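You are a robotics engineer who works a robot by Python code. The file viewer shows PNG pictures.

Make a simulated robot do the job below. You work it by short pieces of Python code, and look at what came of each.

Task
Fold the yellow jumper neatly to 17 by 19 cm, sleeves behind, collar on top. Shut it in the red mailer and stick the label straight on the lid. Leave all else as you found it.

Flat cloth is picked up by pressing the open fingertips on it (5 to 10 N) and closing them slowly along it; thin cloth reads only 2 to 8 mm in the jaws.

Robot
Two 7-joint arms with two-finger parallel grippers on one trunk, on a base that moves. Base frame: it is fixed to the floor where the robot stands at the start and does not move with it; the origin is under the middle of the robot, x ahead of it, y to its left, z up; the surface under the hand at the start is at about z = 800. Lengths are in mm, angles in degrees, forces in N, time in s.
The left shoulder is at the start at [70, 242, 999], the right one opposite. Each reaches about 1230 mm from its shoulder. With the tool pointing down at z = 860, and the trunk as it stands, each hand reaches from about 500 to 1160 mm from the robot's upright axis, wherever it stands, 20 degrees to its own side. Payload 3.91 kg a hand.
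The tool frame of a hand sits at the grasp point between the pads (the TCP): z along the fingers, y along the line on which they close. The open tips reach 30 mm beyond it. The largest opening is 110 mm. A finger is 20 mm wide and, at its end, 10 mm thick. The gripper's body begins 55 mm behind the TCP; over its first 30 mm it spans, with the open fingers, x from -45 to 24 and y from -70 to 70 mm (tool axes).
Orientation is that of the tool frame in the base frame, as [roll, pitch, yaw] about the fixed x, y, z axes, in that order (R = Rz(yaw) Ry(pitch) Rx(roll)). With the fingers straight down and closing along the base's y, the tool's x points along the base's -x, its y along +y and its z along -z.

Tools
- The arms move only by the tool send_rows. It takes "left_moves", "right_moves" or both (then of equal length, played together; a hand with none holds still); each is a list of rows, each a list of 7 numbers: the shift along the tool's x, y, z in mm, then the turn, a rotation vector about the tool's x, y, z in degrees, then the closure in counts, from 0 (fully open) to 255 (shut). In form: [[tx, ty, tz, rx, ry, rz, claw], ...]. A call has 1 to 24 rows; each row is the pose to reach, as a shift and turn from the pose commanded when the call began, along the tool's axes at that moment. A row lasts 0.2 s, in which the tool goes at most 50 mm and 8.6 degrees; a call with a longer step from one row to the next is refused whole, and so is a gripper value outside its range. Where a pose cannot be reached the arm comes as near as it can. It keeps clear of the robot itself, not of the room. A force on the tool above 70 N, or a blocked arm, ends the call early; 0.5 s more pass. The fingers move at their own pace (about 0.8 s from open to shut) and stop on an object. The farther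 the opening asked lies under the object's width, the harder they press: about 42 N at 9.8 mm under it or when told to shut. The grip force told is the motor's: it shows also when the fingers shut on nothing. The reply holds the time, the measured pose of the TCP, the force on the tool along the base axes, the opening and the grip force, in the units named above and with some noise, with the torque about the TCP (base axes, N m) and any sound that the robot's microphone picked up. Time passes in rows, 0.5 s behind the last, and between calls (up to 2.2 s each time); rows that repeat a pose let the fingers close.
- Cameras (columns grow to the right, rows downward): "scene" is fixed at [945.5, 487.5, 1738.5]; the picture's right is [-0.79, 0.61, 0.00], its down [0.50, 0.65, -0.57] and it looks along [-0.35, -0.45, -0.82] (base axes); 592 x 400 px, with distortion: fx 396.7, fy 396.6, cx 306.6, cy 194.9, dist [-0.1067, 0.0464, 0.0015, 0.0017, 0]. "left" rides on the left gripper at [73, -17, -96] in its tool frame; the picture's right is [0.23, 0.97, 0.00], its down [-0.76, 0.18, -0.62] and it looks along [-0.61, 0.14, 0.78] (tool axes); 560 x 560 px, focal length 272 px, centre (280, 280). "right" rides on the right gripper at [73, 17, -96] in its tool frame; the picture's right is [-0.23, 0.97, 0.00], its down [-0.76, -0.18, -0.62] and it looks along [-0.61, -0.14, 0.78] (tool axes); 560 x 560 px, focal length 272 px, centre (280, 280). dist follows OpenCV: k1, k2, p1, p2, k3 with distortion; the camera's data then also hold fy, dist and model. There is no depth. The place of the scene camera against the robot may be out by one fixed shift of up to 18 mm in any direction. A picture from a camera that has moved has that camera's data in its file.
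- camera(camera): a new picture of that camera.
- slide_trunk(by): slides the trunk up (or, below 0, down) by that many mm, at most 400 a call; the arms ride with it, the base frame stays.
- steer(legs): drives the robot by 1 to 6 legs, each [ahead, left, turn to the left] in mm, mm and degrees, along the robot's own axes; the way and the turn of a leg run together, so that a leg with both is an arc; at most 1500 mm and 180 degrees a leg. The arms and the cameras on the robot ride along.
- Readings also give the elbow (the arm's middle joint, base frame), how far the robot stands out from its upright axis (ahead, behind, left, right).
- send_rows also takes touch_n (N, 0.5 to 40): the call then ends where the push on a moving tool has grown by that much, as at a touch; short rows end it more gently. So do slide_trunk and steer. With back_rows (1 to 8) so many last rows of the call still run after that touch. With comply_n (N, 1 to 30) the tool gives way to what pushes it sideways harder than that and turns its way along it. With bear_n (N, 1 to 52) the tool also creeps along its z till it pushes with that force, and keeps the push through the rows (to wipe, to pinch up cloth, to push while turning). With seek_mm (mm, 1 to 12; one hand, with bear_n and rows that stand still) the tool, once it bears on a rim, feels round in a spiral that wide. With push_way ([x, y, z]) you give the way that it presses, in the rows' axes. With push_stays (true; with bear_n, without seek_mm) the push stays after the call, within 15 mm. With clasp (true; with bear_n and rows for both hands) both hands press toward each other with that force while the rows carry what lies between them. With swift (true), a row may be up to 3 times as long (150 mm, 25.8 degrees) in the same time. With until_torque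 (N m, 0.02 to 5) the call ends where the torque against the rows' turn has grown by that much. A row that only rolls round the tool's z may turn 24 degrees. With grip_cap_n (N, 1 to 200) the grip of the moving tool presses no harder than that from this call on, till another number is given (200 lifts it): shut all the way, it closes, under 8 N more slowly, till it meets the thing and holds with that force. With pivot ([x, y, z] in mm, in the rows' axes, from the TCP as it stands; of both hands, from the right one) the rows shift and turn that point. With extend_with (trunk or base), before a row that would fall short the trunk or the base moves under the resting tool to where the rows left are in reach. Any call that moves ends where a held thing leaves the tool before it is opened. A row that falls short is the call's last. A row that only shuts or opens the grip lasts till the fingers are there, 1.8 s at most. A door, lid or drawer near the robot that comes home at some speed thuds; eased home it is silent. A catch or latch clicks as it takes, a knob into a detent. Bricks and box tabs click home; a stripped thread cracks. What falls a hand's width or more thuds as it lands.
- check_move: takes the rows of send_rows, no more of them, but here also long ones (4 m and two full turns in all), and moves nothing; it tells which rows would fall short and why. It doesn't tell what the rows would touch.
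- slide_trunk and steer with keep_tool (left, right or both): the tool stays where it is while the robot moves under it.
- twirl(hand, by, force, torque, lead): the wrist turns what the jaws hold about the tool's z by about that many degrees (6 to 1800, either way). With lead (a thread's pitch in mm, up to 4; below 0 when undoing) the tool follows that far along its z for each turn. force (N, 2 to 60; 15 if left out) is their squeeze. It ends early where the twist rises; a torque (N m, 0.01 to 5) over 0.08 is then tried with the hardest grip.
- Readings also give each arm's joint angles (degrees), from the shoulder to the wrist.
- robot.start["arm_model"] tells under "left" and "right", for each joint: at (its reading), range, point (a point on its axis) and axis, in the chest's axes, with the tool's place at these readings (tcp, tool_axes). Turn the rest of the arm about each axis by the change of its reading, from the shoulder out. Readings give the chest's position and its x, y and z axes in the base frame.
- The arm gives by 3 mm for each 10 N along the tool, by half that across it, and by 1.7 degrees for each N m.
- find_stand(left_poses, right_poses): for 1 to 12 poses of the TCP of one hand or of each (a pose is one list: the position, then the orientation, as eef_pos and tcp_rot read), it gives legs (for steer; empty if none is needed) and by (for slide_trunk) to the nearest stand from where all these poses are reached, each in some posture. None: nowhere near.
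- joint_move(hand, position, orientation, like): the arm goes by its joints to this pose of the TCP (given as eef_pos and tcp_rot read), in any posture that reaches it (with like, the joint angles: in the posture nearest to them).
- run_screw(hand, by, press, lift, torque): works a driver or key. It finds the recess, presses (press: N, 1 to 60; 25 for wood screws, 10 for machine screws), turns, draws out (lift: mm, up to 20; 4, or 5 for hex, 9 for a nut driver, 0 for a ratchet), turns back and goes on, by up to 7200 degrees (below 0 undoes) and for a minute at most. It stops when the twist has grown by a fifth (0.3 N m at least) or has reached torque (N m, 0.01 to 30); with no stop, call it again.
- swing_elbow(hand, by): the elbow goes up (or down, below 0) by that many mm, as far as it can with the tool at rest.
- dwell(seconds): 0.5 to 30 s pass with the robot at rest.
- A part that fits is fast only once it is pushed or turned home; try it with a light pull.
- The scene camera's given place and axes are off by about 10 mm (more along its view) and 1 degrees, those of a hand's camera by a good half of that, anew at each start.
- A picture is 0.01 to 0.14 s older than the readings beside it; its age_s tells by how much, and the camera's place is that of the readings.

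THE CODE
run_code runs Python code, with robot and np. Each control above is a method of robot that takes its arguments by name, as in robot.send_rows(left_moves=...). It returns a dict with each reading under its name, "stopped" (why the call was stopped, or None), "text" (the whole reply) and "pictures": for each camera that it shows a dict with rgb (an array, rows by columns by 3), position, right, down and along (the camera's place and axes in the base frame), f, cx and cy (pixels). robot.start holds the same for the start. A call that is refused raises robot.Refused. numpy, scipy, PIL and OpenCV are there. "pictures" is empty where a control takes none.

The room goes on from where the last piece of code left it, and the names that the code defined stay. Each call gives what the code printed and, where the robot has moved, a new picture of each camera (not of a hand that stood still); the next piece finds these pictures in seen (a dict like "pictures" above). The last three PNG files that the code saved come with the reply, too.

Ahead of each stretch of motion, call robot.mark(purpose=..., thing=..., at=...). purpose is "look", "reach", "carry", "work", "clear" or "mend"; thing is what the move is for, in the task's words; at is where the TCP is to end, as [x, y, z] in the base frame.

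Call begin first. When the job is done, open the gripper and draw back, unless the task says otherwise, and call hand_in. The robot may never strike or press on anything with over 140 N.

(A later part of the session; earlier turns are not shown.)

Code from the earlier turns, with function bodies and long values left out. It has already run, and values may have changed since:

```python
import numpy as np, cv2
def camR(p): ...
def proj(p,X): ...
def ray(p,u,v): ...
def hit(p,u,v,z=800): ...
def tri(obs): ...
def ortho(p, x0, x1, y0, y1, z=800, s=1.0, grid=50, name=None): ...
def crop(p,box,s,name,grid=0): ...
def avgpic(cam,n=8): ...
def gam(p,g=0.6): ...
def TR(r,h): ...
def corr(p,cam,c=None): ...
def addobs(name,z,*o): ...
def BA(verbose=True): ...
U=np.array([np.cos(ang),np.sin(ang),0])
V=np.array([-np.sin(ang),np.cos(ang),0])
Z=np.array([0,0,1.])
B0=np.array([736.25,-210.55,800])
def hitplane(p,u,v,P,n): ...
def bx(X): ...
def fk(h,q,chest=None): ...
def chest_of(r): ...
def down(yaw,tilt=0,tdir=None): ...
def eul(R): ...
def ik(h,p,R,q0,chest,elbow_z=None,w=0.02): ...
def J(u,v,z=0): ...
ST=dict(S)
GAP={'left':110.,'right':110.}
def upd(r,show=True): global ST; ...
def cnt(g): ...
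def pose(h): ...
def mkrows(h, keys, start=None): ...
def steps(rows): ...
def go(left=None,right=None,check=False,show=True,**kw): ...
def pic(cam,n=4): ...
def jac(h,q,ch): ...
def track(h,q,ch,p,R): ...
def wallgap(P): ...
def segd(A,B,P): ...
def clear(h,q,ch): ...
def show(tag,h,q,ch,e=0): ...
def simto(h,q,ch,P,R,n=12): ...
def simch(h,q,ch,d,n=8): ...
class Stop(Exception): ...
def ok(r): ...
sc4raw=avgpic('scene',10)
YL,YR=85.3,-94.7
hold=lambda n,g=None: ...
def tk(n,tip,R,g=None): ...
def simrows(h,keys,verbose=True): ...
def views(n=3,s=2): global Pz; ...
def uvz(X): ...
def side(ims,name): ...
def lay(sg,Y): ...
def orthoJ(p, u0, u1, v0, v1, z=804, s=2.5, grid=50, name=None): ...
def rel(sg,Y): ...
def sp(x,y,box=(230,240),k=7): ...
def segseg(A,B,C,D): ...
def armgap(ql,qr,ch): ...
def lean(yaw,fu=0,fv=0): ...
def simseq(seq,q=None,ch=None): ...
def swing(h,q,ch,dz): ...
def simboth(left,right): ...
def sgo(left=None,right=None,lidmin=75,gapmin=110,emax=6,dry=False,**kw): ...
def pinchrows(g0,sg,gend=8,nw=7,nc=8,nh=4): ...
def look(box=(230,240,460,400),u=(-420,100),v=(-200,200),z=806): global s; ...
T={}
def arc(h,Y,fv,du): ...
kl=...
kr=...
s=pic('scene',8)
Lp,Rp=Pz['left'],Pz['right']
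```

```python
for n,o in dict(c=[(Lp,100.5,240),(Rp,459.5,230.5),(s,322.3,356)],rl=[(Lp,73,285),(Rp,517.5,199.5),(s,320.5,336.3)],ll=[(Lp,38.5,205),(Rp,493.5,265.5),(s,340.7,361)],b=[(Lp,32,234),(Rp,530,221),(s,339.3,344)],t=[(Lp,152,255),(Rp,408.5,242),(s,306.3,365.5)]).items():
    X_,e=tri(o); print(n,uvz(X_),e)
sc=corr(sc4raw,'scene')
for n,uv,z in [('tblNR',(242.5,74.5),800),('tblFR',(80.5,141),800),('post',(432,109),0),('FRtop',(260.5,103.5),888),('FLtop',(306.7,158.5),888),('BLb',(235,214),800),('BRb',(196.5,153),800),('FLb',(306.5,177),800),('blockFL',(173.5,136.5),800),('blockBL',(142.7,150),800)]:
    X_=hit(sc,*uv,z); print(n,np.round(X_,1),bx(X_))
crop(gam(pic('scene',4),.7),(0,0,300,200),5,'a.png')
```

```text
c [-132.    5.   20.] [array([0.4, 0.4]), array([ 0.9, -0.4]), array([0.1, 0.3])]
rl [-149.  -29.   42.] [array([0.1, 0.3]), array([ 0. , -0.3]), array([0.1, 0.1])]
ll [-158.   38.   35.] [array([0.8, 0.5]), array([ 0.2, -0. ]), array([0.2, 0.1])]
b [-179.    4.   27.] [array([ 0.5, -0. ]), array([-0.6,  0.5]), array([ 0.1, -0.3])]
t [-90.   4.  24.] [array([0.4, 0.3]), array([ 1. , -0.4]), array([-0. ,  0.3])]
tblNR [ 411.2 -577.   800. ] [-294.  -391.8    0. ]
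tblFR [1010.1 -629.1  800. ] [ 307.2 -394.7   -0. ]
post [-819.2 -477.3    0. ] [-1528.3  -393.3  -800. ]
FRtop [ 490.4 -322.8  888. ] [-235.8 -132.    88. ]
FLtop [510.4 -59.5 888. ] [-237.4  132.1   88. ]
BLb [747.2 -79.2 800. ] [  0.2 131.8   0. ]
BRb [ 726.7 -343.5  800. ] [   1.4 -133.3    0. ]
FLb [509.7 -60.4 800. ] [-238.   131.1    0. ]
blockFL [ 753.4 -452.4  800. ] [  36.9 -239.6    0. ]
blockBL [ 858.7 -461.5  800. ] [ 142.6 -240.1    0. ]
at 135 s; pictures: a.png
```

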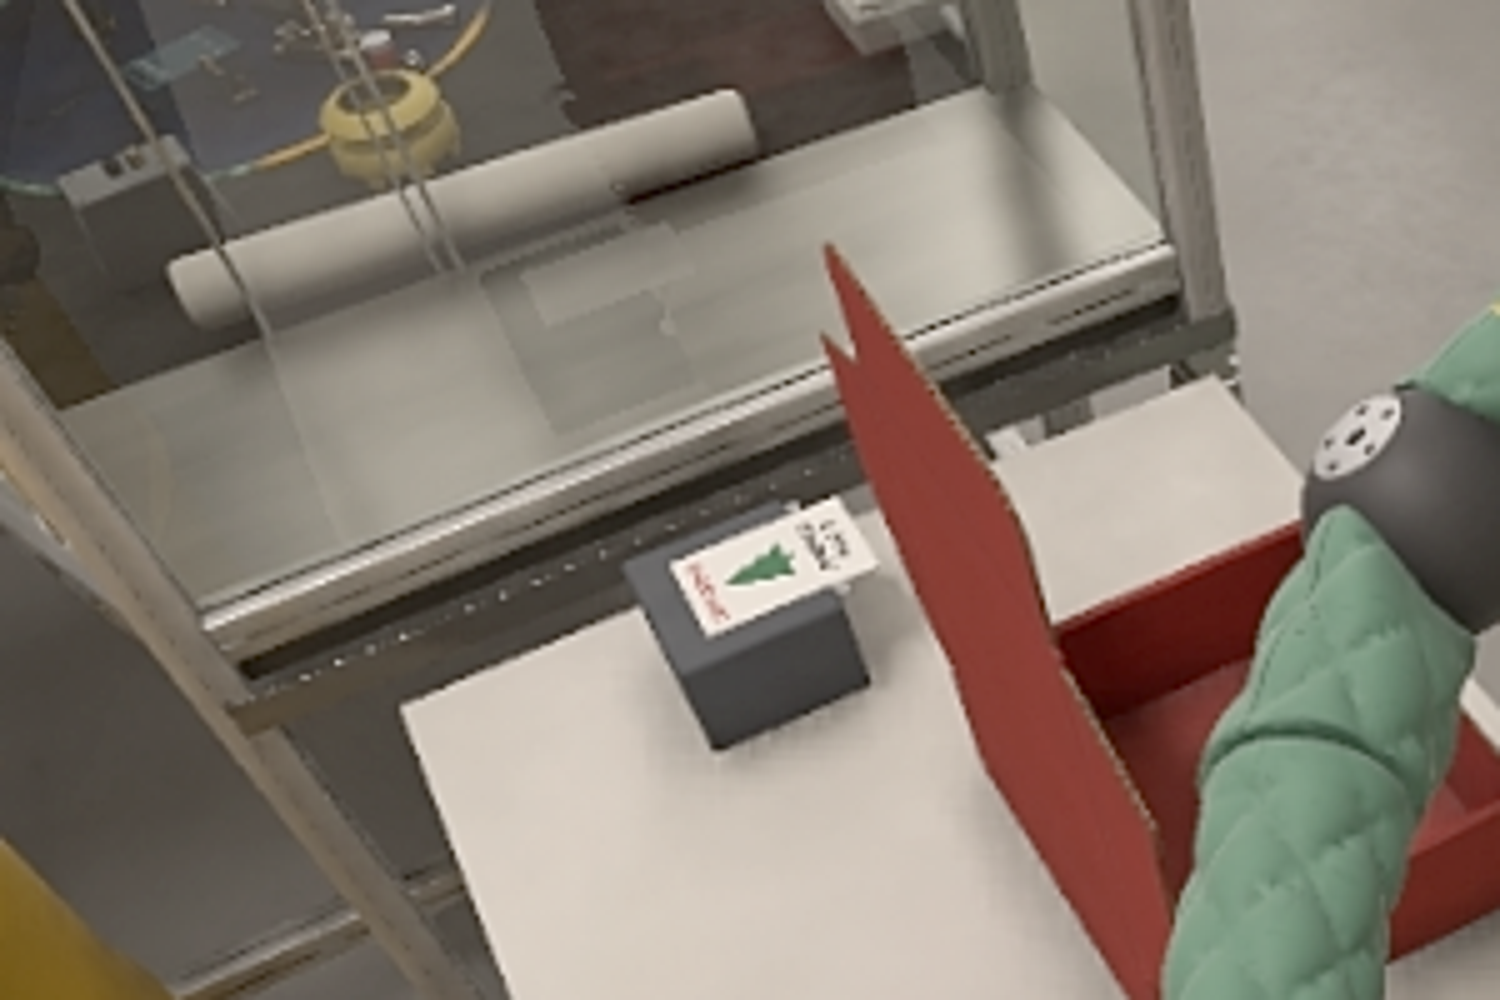

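```python
robot.mark(purpose='reach',thing='yellow jumper',at=list(J(-183,67,37)))
RL=lean(YL,17,-4); RR=lean(YR,17,4)
kl=[tk(8,J(-140,70,88),lean(YL,13,-4),44),tk(12,J(-180,67,68),RL),tk(18,J(-178,67,23),RL)]
kr=[tk(8,J(-135,-56,88),lean(YR,13,4),44),tk(12,J(-172,-53,68),RR),tk(18,J(-170,-53,23),RR)]
sgo(left=kl,right=kr)
```

```text
sim left steps 23.9 2.0 q [28, 39, -43, 105, 39, -82, -51] elb [303, 773, 995] wall 80 lid 445 err 0.1
sim right steps 23.5 2.0 q [50, 18, -75, 94, 36, -85, -14] elb [487, -160, 1038] wall 529 lid 95 err 0.2
arm gap 131
Traceback (most recent call last):
  File "code57", line 6, in <module>
    sgo(left=kl,right=kr)
    ~~~^^^^^^^^^^^^^^^^^^
  File "code35", line 20, in sgo
    if w<105 or l<lidmin or e>emax or st[0]>50 or st[1]>8.6: raise Stop('sim refuses')
                                                             ^^^^^^^^^^^^^^^^^^^^^^^^^
Stop: sim refuses
at 135 s; pictures: none, as the robot has not moved
```

```python
ok(upd(robot.swing_elbow(hand='left',by=-65),False))
sgo(left=kl,right=kr)
```

```text
sim left steps 23.9 2.0 q [16, 22, -20, 105, 25, -94, -69] elb [247, 643, 891] wall 219 lid 446 err 0.3
sim right steps 23.5 2.0 q [50, 18, -75, 94, 36, -85, -14] elb [487, -160, 1037] wall 528 lid 95 err 0.2
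arm gap 132
t 140.7 stopped: None
  left [744.1, 437.0, 852.2] [163.3, 4.2, 85.1] F [0.1, 0.2, 0.2] gap 44.2 0.1 q [16, 21, -20, 105, 25, -94, -70] elb [242.0, 640.0, 890.0]
  right [742.2, 312.3, 852.2] [-162.9, 4.3, -94.7] F [-0.2, -0.1, 0.6] gap 43.6 0.1 q [50, 18, -75, 94, 36, -84, -14] elb [480.0, -159.0, 1038.0]
   left joints allow a turn about the tool's z of: [130.0, -100.0] | right joints allow a turn about the tool's z of: [180.0, -190.0] | robot x, y, heading: [2.0, 208.8, -0.0] | stops so far: 2
at 141 s; pictures: scene, right, left
```

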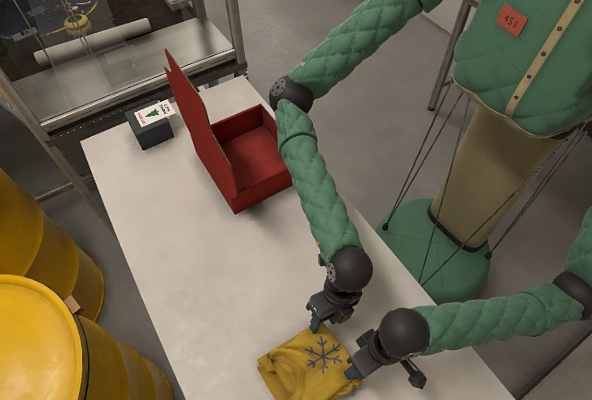

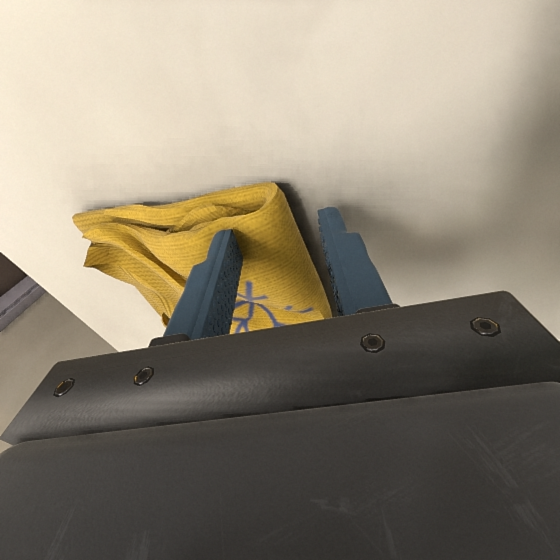

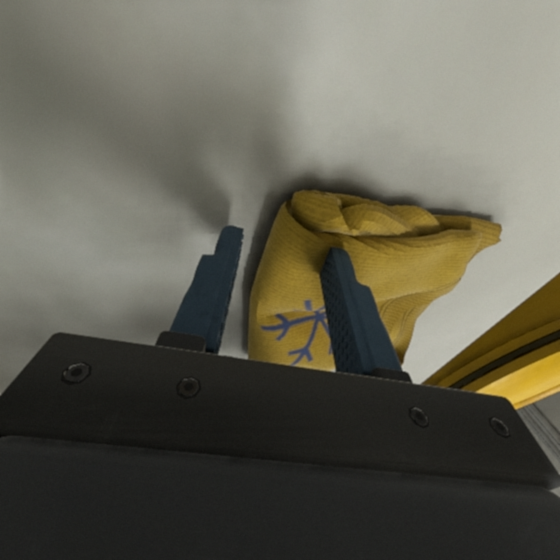

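```python
robot.mark(purpose='reach',thing='yellow jumper',at=list(J(-165,67,39)))
ok(upd(robot.send_rows(left_moves=pinchrows(44,1,gend=14,nw=10,nc=8,nh=4),right_moves=pinchrows(44,-1,gend=14,nw=10,nc=8,nh=4),bear_n=5))); GAP.update(left=0,right=0)
for h in ('left','right'): p,R=pose(h); T[h]=uvz(p+30*R[:,2]); print(h,T[h])
look(box=(240,290,400,400),u=(-260,40),v=(-130,130),z=815)
```

```text
t 145.3 stopped: None
  left [763.0, 434.2, 843.6] [163.1, 4.1, 85.3] F [0.1, -0.4, 5.5] gap 8.4 28.4 q [18, 21, -20, 102, 24, -92, -70] elb [256.0, 634.0, 893.0]
  right [760.9, 311.3, 844.3] [-162.7, 4.5, -94.5] F [-0.6, 0.1, 5.3] gap 8.6 33.9 q [50, 17, -75, 91, 37, -82, -16] elb [482.9, -153.0, 1040.0]
   left joints allow a turn about the tool's z of: [130.0, -100.0] | right joints allow a turn about the tool's z of: [180.0, -190.0] | robot x, y, heading: [2.0, 208.8, -0.0] | stops so far: 2
left [-160.   66.   15.]
right [-151.  -52.   16.]
at 145 s; pictures: scene, right, left, a.png, b.png
```

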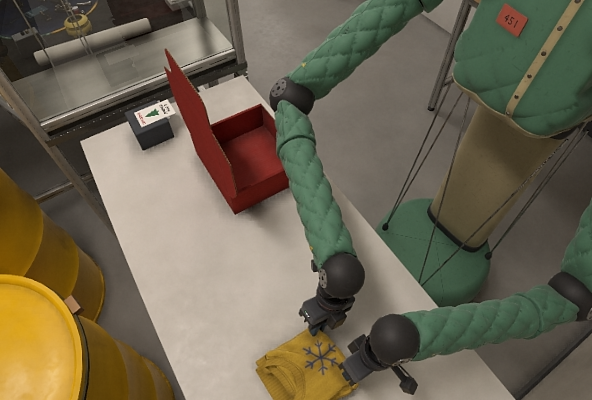

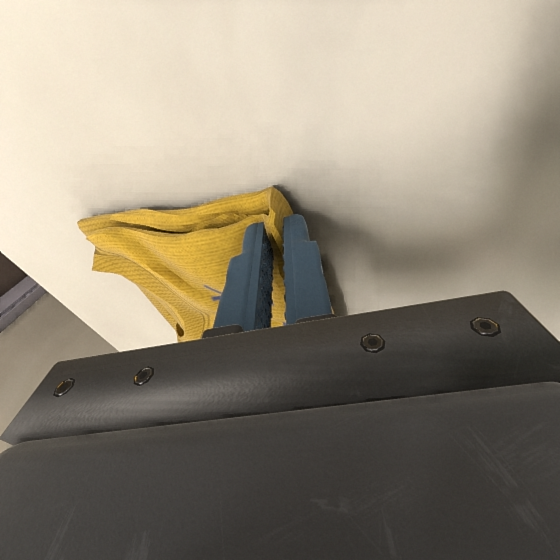

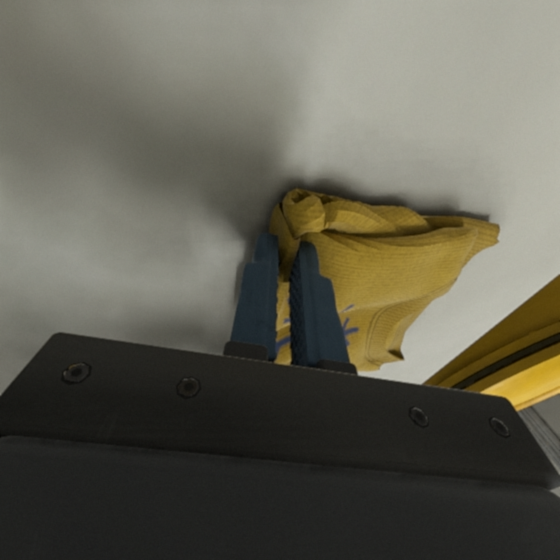

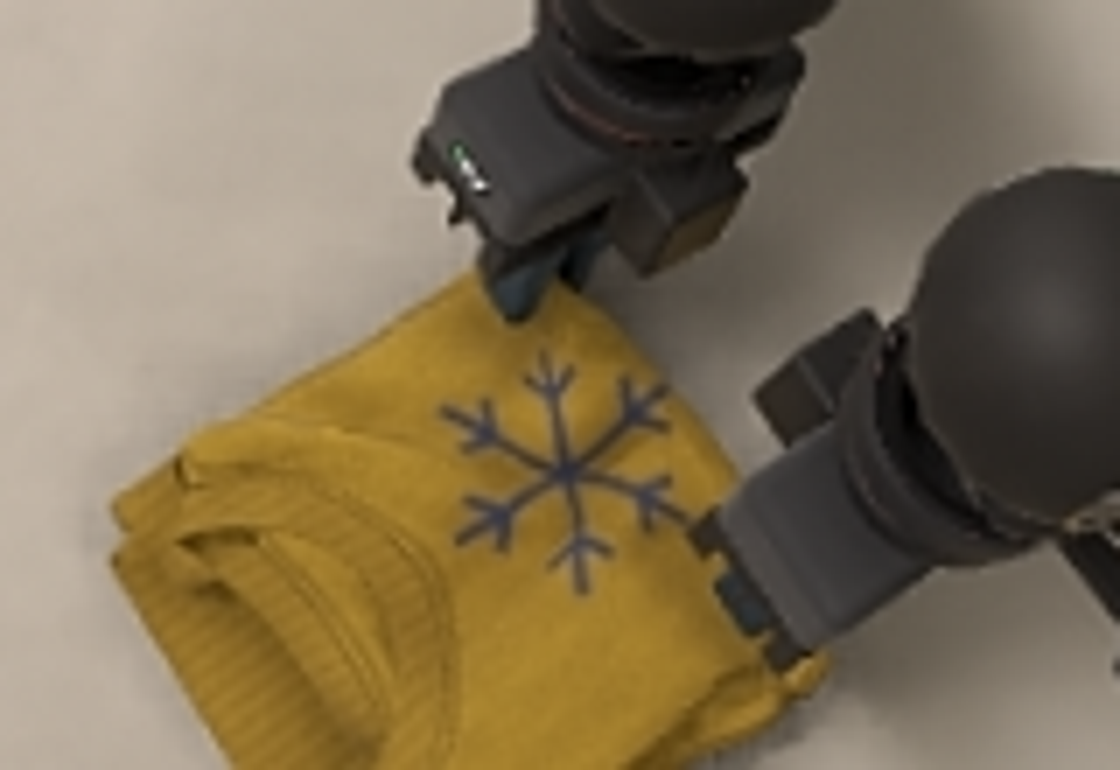

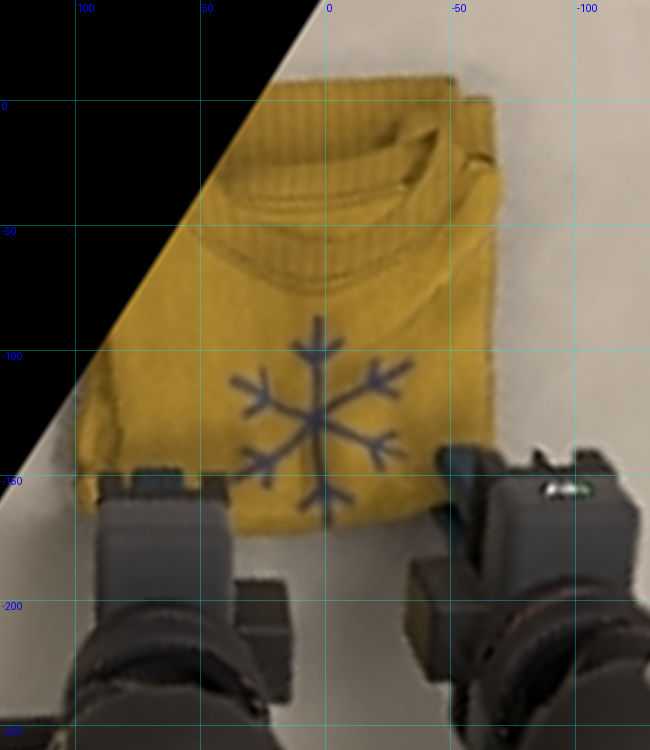

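```python
robot.mark(purpose='carry',thing='yellow jumper',at=[690,-140,1050])
def both(n,du,dv,z,fu,g=None):
    return (tk(n,J(-160+du,66+dv,z),lean(YL,fu,-4),g), tk(n,J(-151+du,-52+dv,z),lean(YR,fu,4),g))
def two(*ks): return dict(left=[k[0] for k in ks],right=[k[1] for k in ks])
sgo(**two(both(4,2,0,55,20),both(10,0,-5,160,29),both(15,-25,-25,225,35)))
look(box=(240,220,440,400),u=(-260,40),v=(-130,130),z=815)
```

```text
sim left steps 19.1 1.7 q [20, 22, -18, 123, 21, -98, -64] elb [279, 644, 907] wall 217 lid 422 err 0.3
sim right steps 19.1 1.7 q [58, 21, -73, 112, 28, -97, -7] elb [519, -195, 1108] wall 526 lid 180 err 0.3
arm gap 128
t 148.7 stopped: None
  left [726.8, 411.4, 1047.6] [145.0, 4.0, 85.0] F [0.2, 0.4, -1.2] gap 7.9 26.4 q [20, 22, -18, 123, 21, -98, -64] elb [274.0, 646.0, 906.0]
  right [726.8, 290.2, 1048.1] [-145.3, 3.5, -94.9] F [-0.1, 0.4, 0.2] gap 7.9 31.6 q [58, 21, -74, 112, 28, -97, -8] elb [517.0, -192.0, 1107.0]
   left joints allow a turn about the tool's z of: [150.0, -80.0] | right joints allow a turn about the tool's z of: [170.0, -220.0] | robot x, y, heading: [2.0, 208.8, -0.0] | stops so far: 2
at 149 s; pictures: scene, right, left, a.png, b.png
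```

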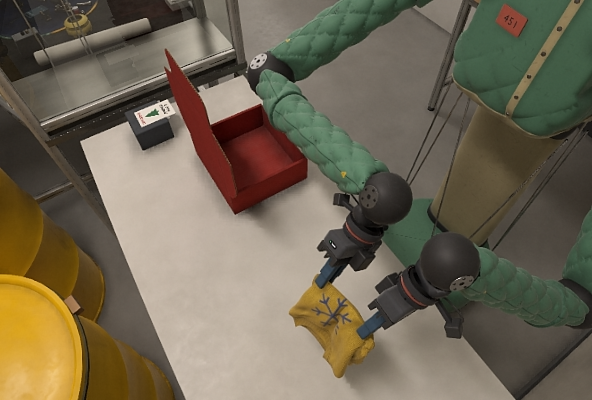

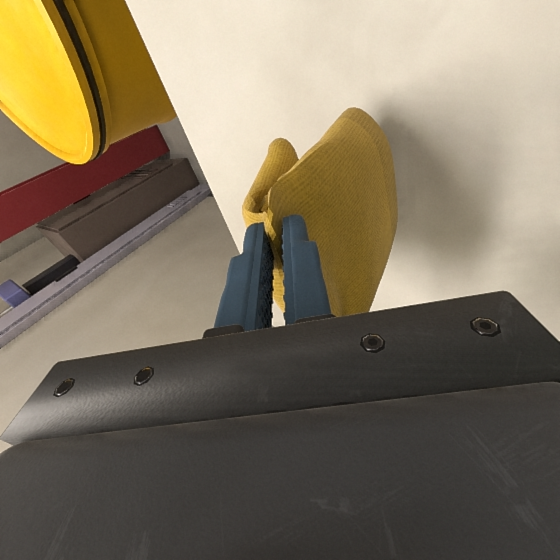

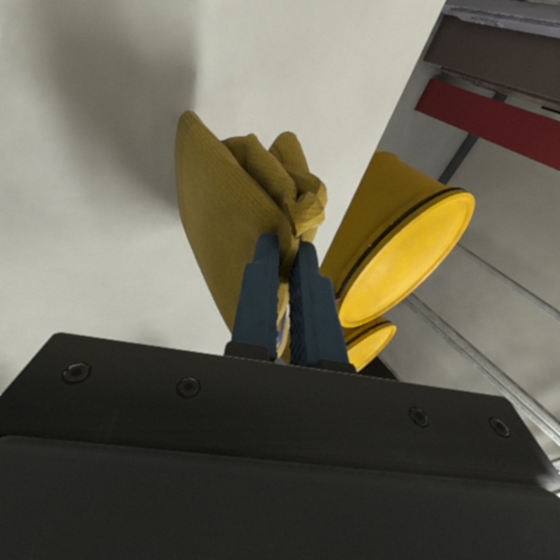

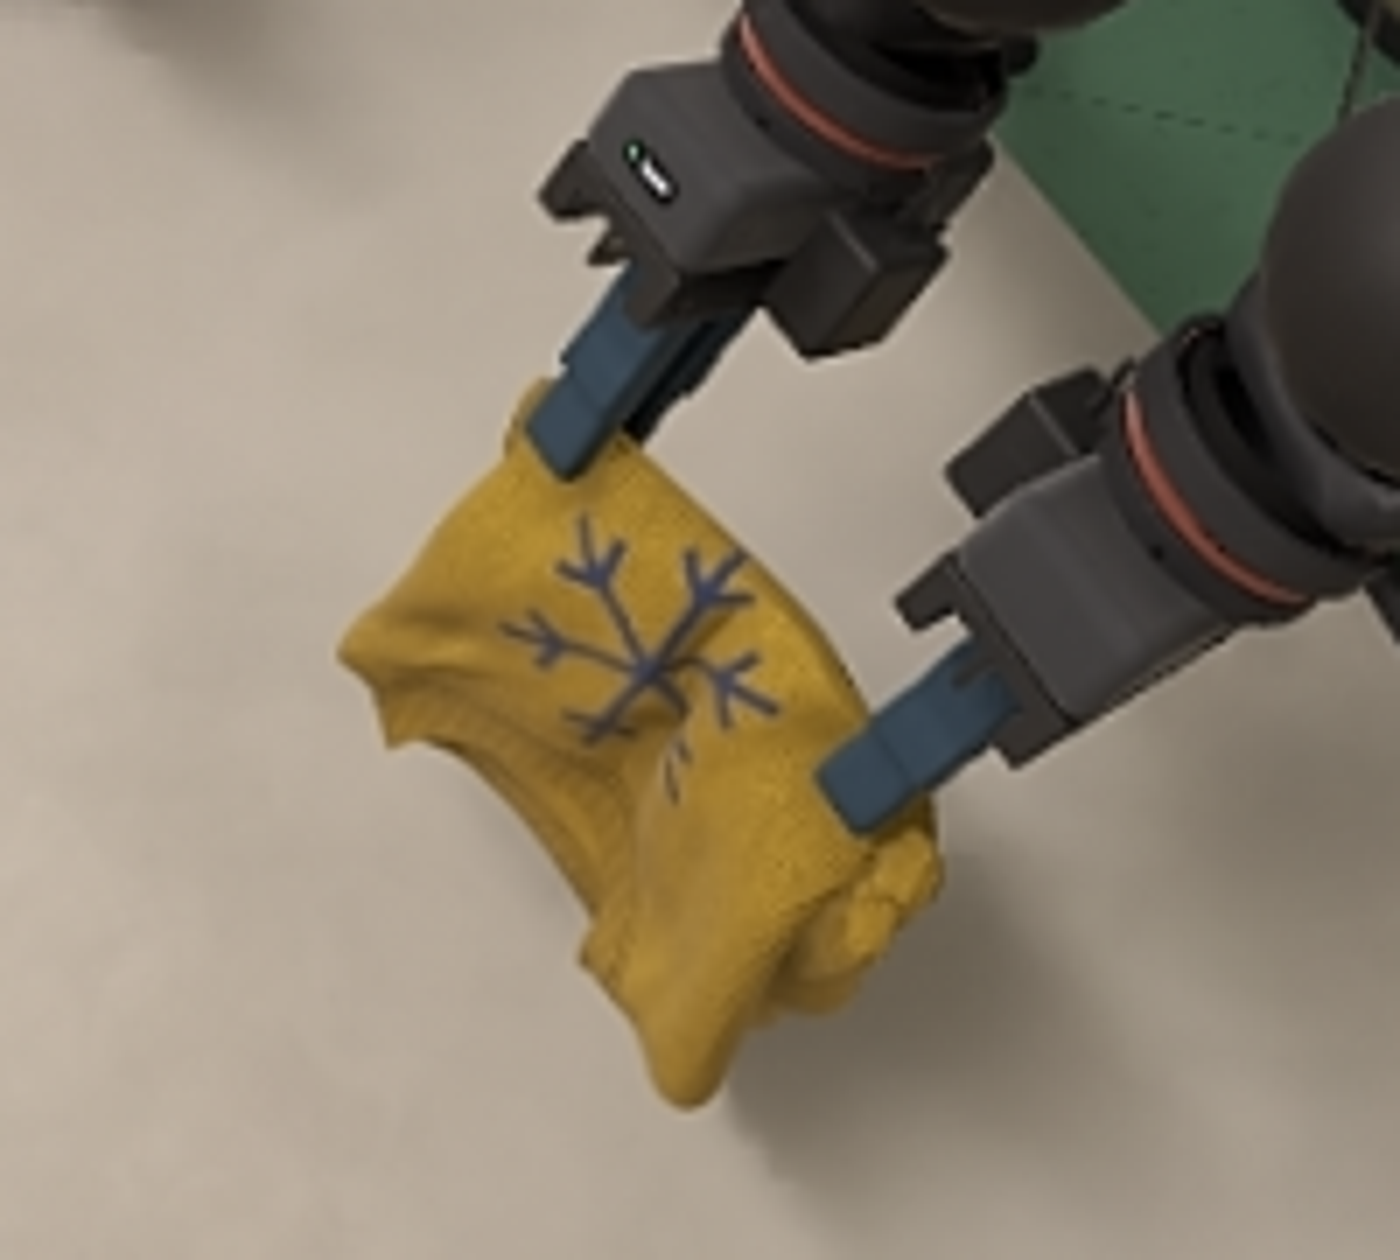

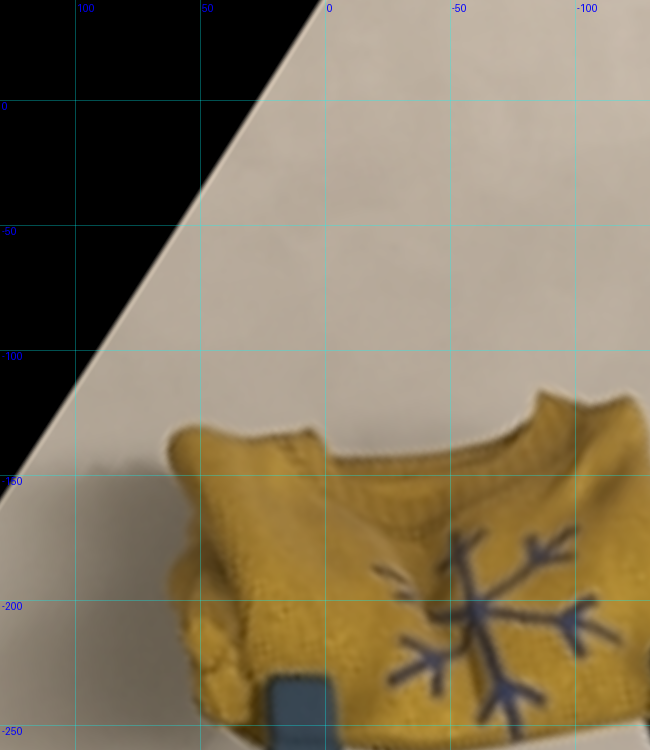

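```python
Lp,Rp=Pz['left'],Pz['right']
print('hemL',uvz(hitplane(Lp,188,112,J(0,68),V)),'hemR',uvz(hitplane(Rp,355,108,J(0,-95),V)))
for n,o in dict(shL=[(Lp,289,133),(s,338.1,377.4)],shR=[(Rp,280,138),(s,288.1,313.1)]).items():
    X_,e=tri(o); print(n,uvz(X_),e)
def B(u,v,z=0): return B0+u*U+v*V+z*Z
print(uvz(B0))
def glassgap(P): return (P-B0)@V+410 if (P-B0)@U>-420 else 999
_clear=clear
def clear(h,q,ch):
    c=_clear(h,q,ch); t,R,p=fk(h,q,ch); c['wall']=int(min(c['wall'],glassgap(p[3])+25,glassgap(p[5])+50)); return c
def bb(u,v,z,fu): return ((B(u-4.5,v+59,z),lean(YL,fu,-4)),(B(u+4.5,v-59,z),lean(YR,fu,4)))
ch=chest_of(ST); dy=-380
q=simseq([('carry',*[(P-np.array([0,dy,0]),R) for P,R in bb(-125,0,295,42)])])
ch2=(ch[0]+np.array([0,dy,0]),ch[1])
simseq([('over',*bb(-125,0,295,42)),('fw',*bb(-70,0,235,42)),('touch',*bb(-65,0,175,42)),('mid',*bb(-125,0,100,32)),('end',*bb(-180,0,24,16))],q=q,ch=ch2);
```

```text
hemL [-190.   68.   89.] hemR [-158.  -95.   72.]
shL [-120.   70.  120.] [array([-0.2,  0.4]), array([0.1, 0.2])]
shR [-107.  -92.  114.] [array([-1.3, -1.3]), array([0.6, 0.3])]
[-142. -577.    0.]
carry l [21, 12, -36, 137, 2, -110, -53] [291, 541, 882] (224, 301) 0 r [56, 42, -71, 139, 26, -102, -4] [435, -364, 1138] (257, 208) 0 GAP 127
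over l [21, 12, -36, 137, 2, -110, -53] [291, 161, 882] (530, 149) 0 r [56, 42, -71, 139, 26, -102, -4] [435, -744, 1138] (-121, 140) 0 GAP 127
fw l [19, 13, -35, 129, 2, -99, -53] [276, 174, 878] (530, 95) 0 r [54, 42, -73, 131, 22, -93, -6] [421, -749, 1125] (-127, 86) 0 GAP 127
touch l [15, 15, -36, 125, 0, -92, -52] [242, 189, 868] (530, 90) 0 r [50, 42, -76, 128, 17, -88, -5] [405, -749, 1104] (-128, 81) 0 GAP 127
mid l [9, 16, -37, 125, 3, -94, -52] [188, 201, 856] (530, 94) 0 r [45, 43, -78, 127, 21, -87, -4] [380, -750, 1076] (-132, 85) 0 GAP 128
end l [6, 16, -36, 122, 11, -101, -52] [156, 197, 849] (532, 149) 0 r [42, 42, -79, 124, 33, -85, -6] [362, -747, 1055] (-132, 140) 0 GAP 129
at 149 s; pictures: none, as the robot has not moved
```

```python
def bb(u,v,z,fu): return ((B(u-4.5,v+59-8,z),lean(YL,fu,-4)),(B(u+4.5,v-59-8,z),lean(YR,fu,4)))
ch=chest_of(ST); d=np.array([-90,-350,0.])
for sw in (-150,-200):
    q=simseq([('sw',None,sw),('carry',*[(P-d,R) for P,R in bb(-135,0,295,42)])])
    ch2=(ch[0]+d,ch[1])
    simseq([('over',*bb(-135,0,295,42)),('dn',*bb(-105,0,185,42)),('touch',*bb(-36,0,165,42)),('mid',*bb(-110,0,90,32)),('end',*bb(-183,0,22,14))],q=q,ch=ch2); print()
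```

```text
sw r [37, 10, -50, 112, 8, -105, -32] [418, -97, 955] (0, 0) 0 GAP 127
carry l [26, 8, -36, 126, 3, -105, -54] [339, 508, 901] (227, 232) 0 r [31, 29, -38, 131, 16, -104, -36] [348, -277, 971] (337, 128) 0 GAP 127
over l [26, 8, -36, 126, 3, -105, -54] [249, 158, 901] (522, 160) 0 r [31, 29, -38, 131, 16, -104, -36] [258, -627, 971] (381, 151) 0 GAP 127
dn l [21, 11, -37, 119, 0, -92, -53] [199, 183, 879] (522, 129) 0 r [25, 31, -40, 124, 10, -90, -35] [210, -638, 948] (381, 120) 0 GAP 127
touch l [25, 9, -36, 109, 2, -86, -54] [232, 170, 893] (522, 61) 0 r [28, 29, -40, 114, 12, -85, -38] [237, -623, 955] (381, 52) 0 GAP 127
mid l [18, 11, -37, 112, 5, -91, -53] [177, 182, 870] (522, 67) 0 r [22, 30, -41, 117, 15, -88, -37] [190, -632, 934] (379, 58) 0 GAP 128
end l [14, 10, -36, 110, 13, -101, -54] [145, 177, 858] (524, 136) 0 r [19, 30, -41, 115, 27, -95, -37] [164, -627, 920] (378, 127) 0 GAP 129

sw r [28, 1, -39, 112, -4, -106, -46] [355, -16, 906] (0, 0) 0 GAP 127
carry l [26, 8, -36, 126, 3, -105, -54] [339, 508, 901] (227, 232) 0 r [22, 16, -26, 131, 5, -107, -53] [304, -168, 897] (494, 128) 0 GAP 127
over l [26, 8, -36, 126, 3, -105, -54] [249, 158, 901] (522, 160) 0 r [22, 16, -26, 131, 5, -107, -53] [214, -518, 897] (381, 151) 0 GAP 127
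dn l [21, 11, -37, 119, 0, -92, -53] [199, 183, 879] (522, 129) 0 r [16, 18, -27, 124, 2, -92, -52] [156, -535, 878] (381, 120) 0 GAP 127
touch l [25, 9, -36, 109, 2, -86, -54] [232, 170, 893] (522, 61) 0 r [20, 17, -26, 114, 4, -87, -53] [191, -526, 889] (381, 52) 0 GAP 127
mid l [18, 11, -37, 112, 5, -91, -53] [177, 182, 870] (522, 67) 0 r [13, 18, -27, 117, 7, -91, -52] [133, -531, 870] (379, 58) 0 GAP 128
end l [14, 10, -36, 110, 13, -101, -54] [145, 177, 858] (524, 136) 0 r [9, 17, -26, 115, 15, -101, -53] [102, -523, 859] (378, 127) 0 GAP 129
at 149 s; pictures: none, as the robot has not moved
```

```python
robot.mark(purpose='carry',thing='yellow jumper',at=list(B(-200,-8,55)))
ok(upd(robot.swing_elbow(hand='right',by=-190),False))
def bk(n,u,v,z,fu,g=None,off=0): 
    return tuple(tk(n,P-off,R,g) for P,R in bb(u,v,z,fu))
sgo(**two(bk(11,-170,0,295,42,off=d)))
```

```text
sim left steps 21.2 0.6 q [25, 8, -38, 131, 1, -109, -53] elb [325, 511, 894] wall 227 lid 251 err 0.0
sim right steps 21.3 0.7 q [22, 20, -28, 136, 6, -109, -48] elb [296, -194, 903] wall 476 lid 159 err 0.0
arm gap 126
t 154.9 stopped: None
  left [636.4, 206.6, 1116.8] [138.1, 3.7, 85.3] F [0.4, 0.5, -1.1] gap 7.7 26.1 q [24, 8, -37, 131, 0, -108, -53] elb [319.0, 510.0, 892.0]
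  right [634.7, 86.1, 1116.5] [-137.8, 4.1, -94.7] F [0.2, 0.1, -0.4] gap 7.7 31.2 q [22, 20, -29, 136, 6, -109, -48] elb [292.0, -195.0, 903.0]
   left joints allow a turn about the tool's z of: [230.0, -40.0] | right joints allow a turn about the tool's z of: [70.0, -210.0] | robot x, y, heading: [2.0, 208.8, -0.0] | stops so far: 2
at 155 s; pictures: scene, right, left
```

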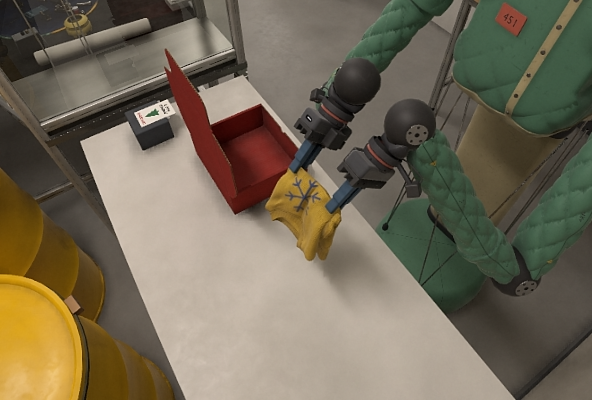

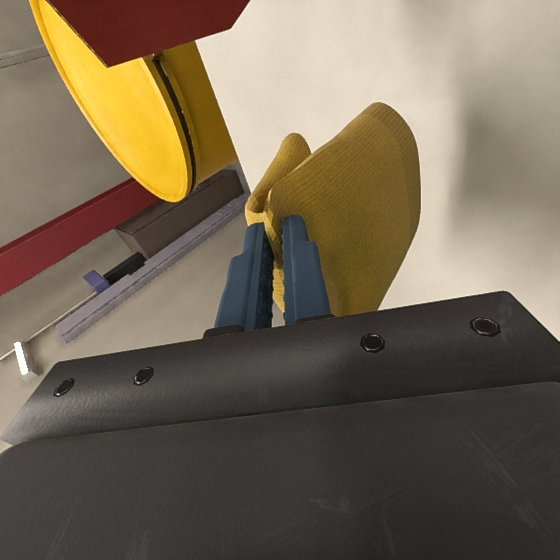

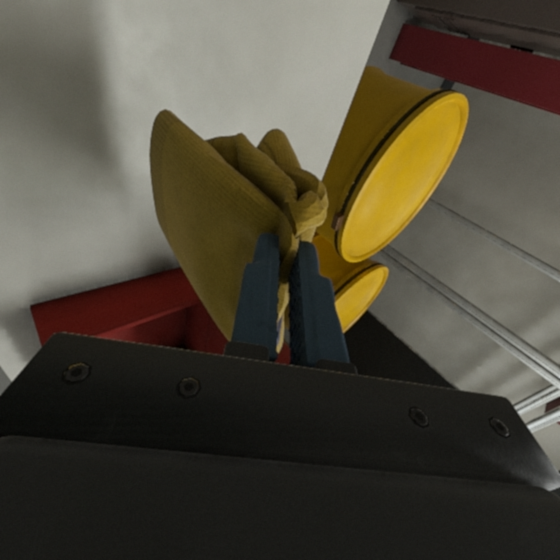

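```python
R5=pic('right'); L5=pic('left')
ok(upd(robot.steer(legs=[[-90,-350,0]])))
for h in ('left','right'): p,R=pose(h); print(h,bx(p+30*R[:,2]))
views(); crop(gam(Pz['scene'],.8),(140,20,380,260),6,'a.png',grid=20)
```

```text
t 159.3 stopped: None
  left [545.8, -137.1, 1116.9] [138.1, 3.7, 85.6] F [0.3, 0.2, -0.9] gap 7.7 26.0 q [24, 8, -37, 131, 0, -108, -53] elb [228.0, 166.0, 892.0]
  right [544.5, -257.5, 1116.0] [-137.8, 4.1, -94.5] F [0.3, 0.0, -0.4] gap 7.7 30.9 q [22, 20, -29, 136, 6, -109, -48] elb [203.0, -539.0, 903.0]
   robot x, y, heading: [-90.2, -133.1, 0.4] | stops so far: 2
left [-175.8   56.3  294.6]
right [-167.1  -60.8  293.8]
at 160 s; pictures: scene, right, left, a.png
```

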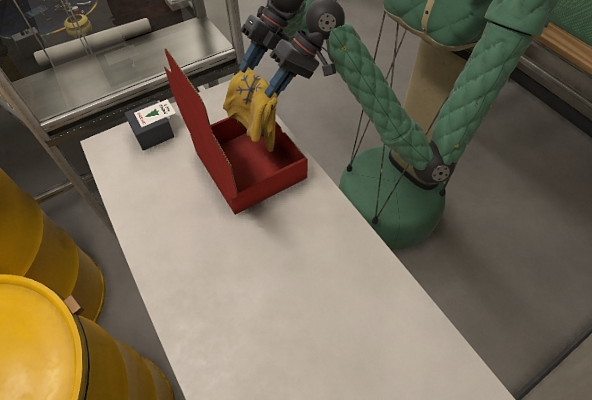

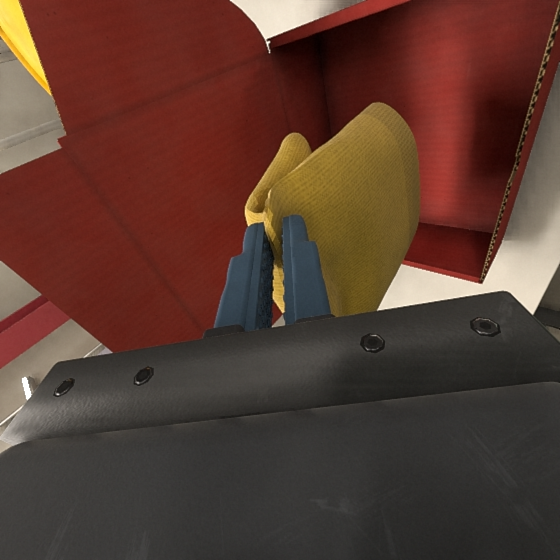

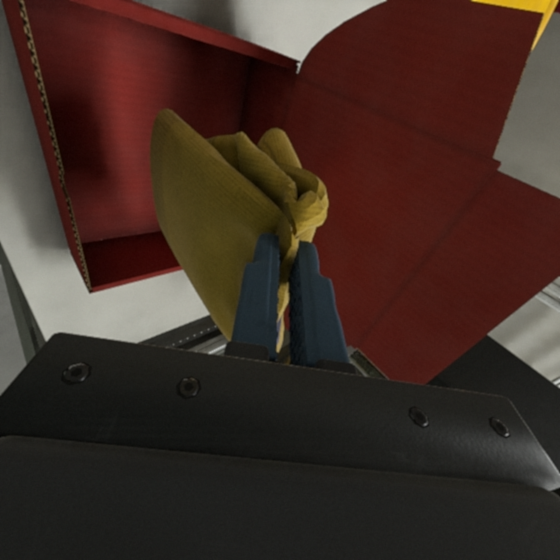

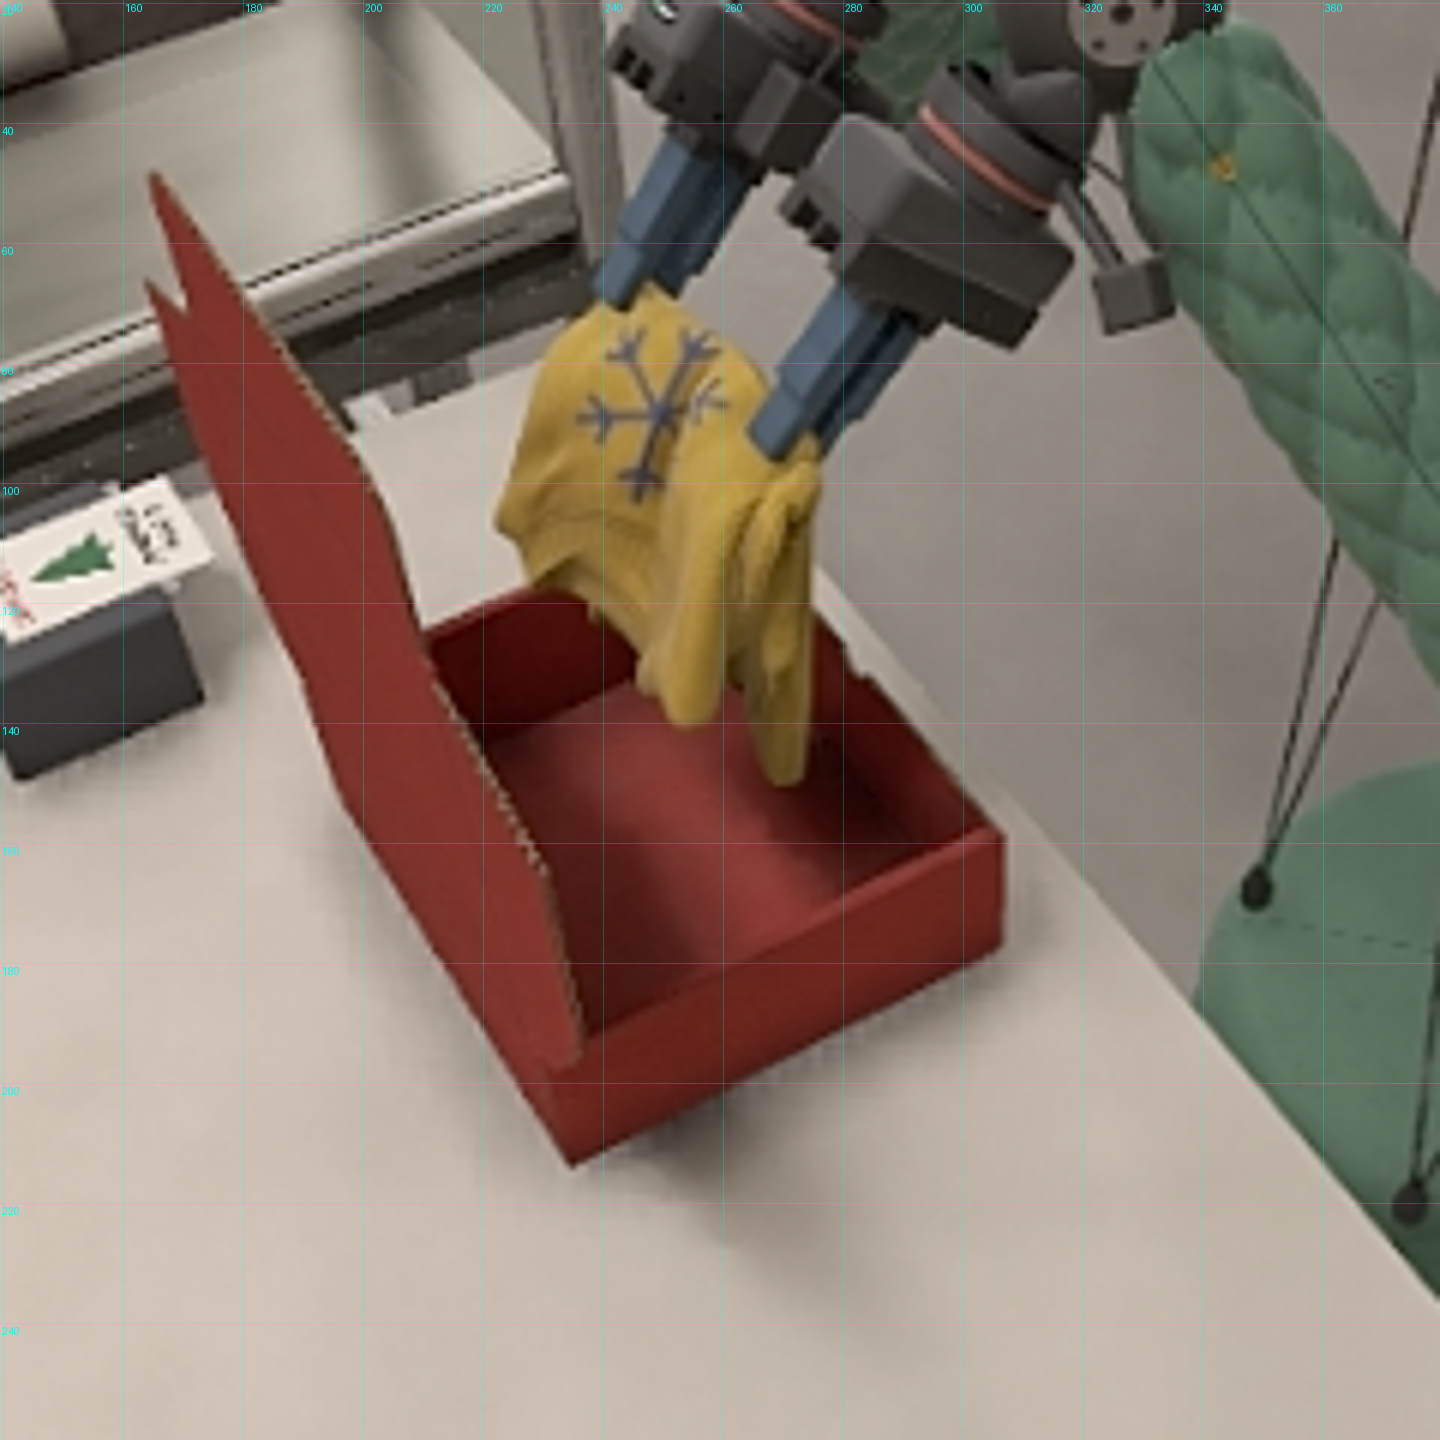

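```python
L6raw=avgpic('left',6); R6raw=avgpic('right',6); sc6raw=avgpic('scene',6)
L6=corr(L6raw,'left'); R6=corr(R6raw,'right'); sc6=corr(sc6raw,'scene')
crop(gam(L6,.55),(0,0,560,400),3,'a.png',grid=20); crop(gam(R6,.65),(0,0,560,400),3,'b.png',grid=20)
```

```text
at 160 s; pictures: a.png, b.png
```

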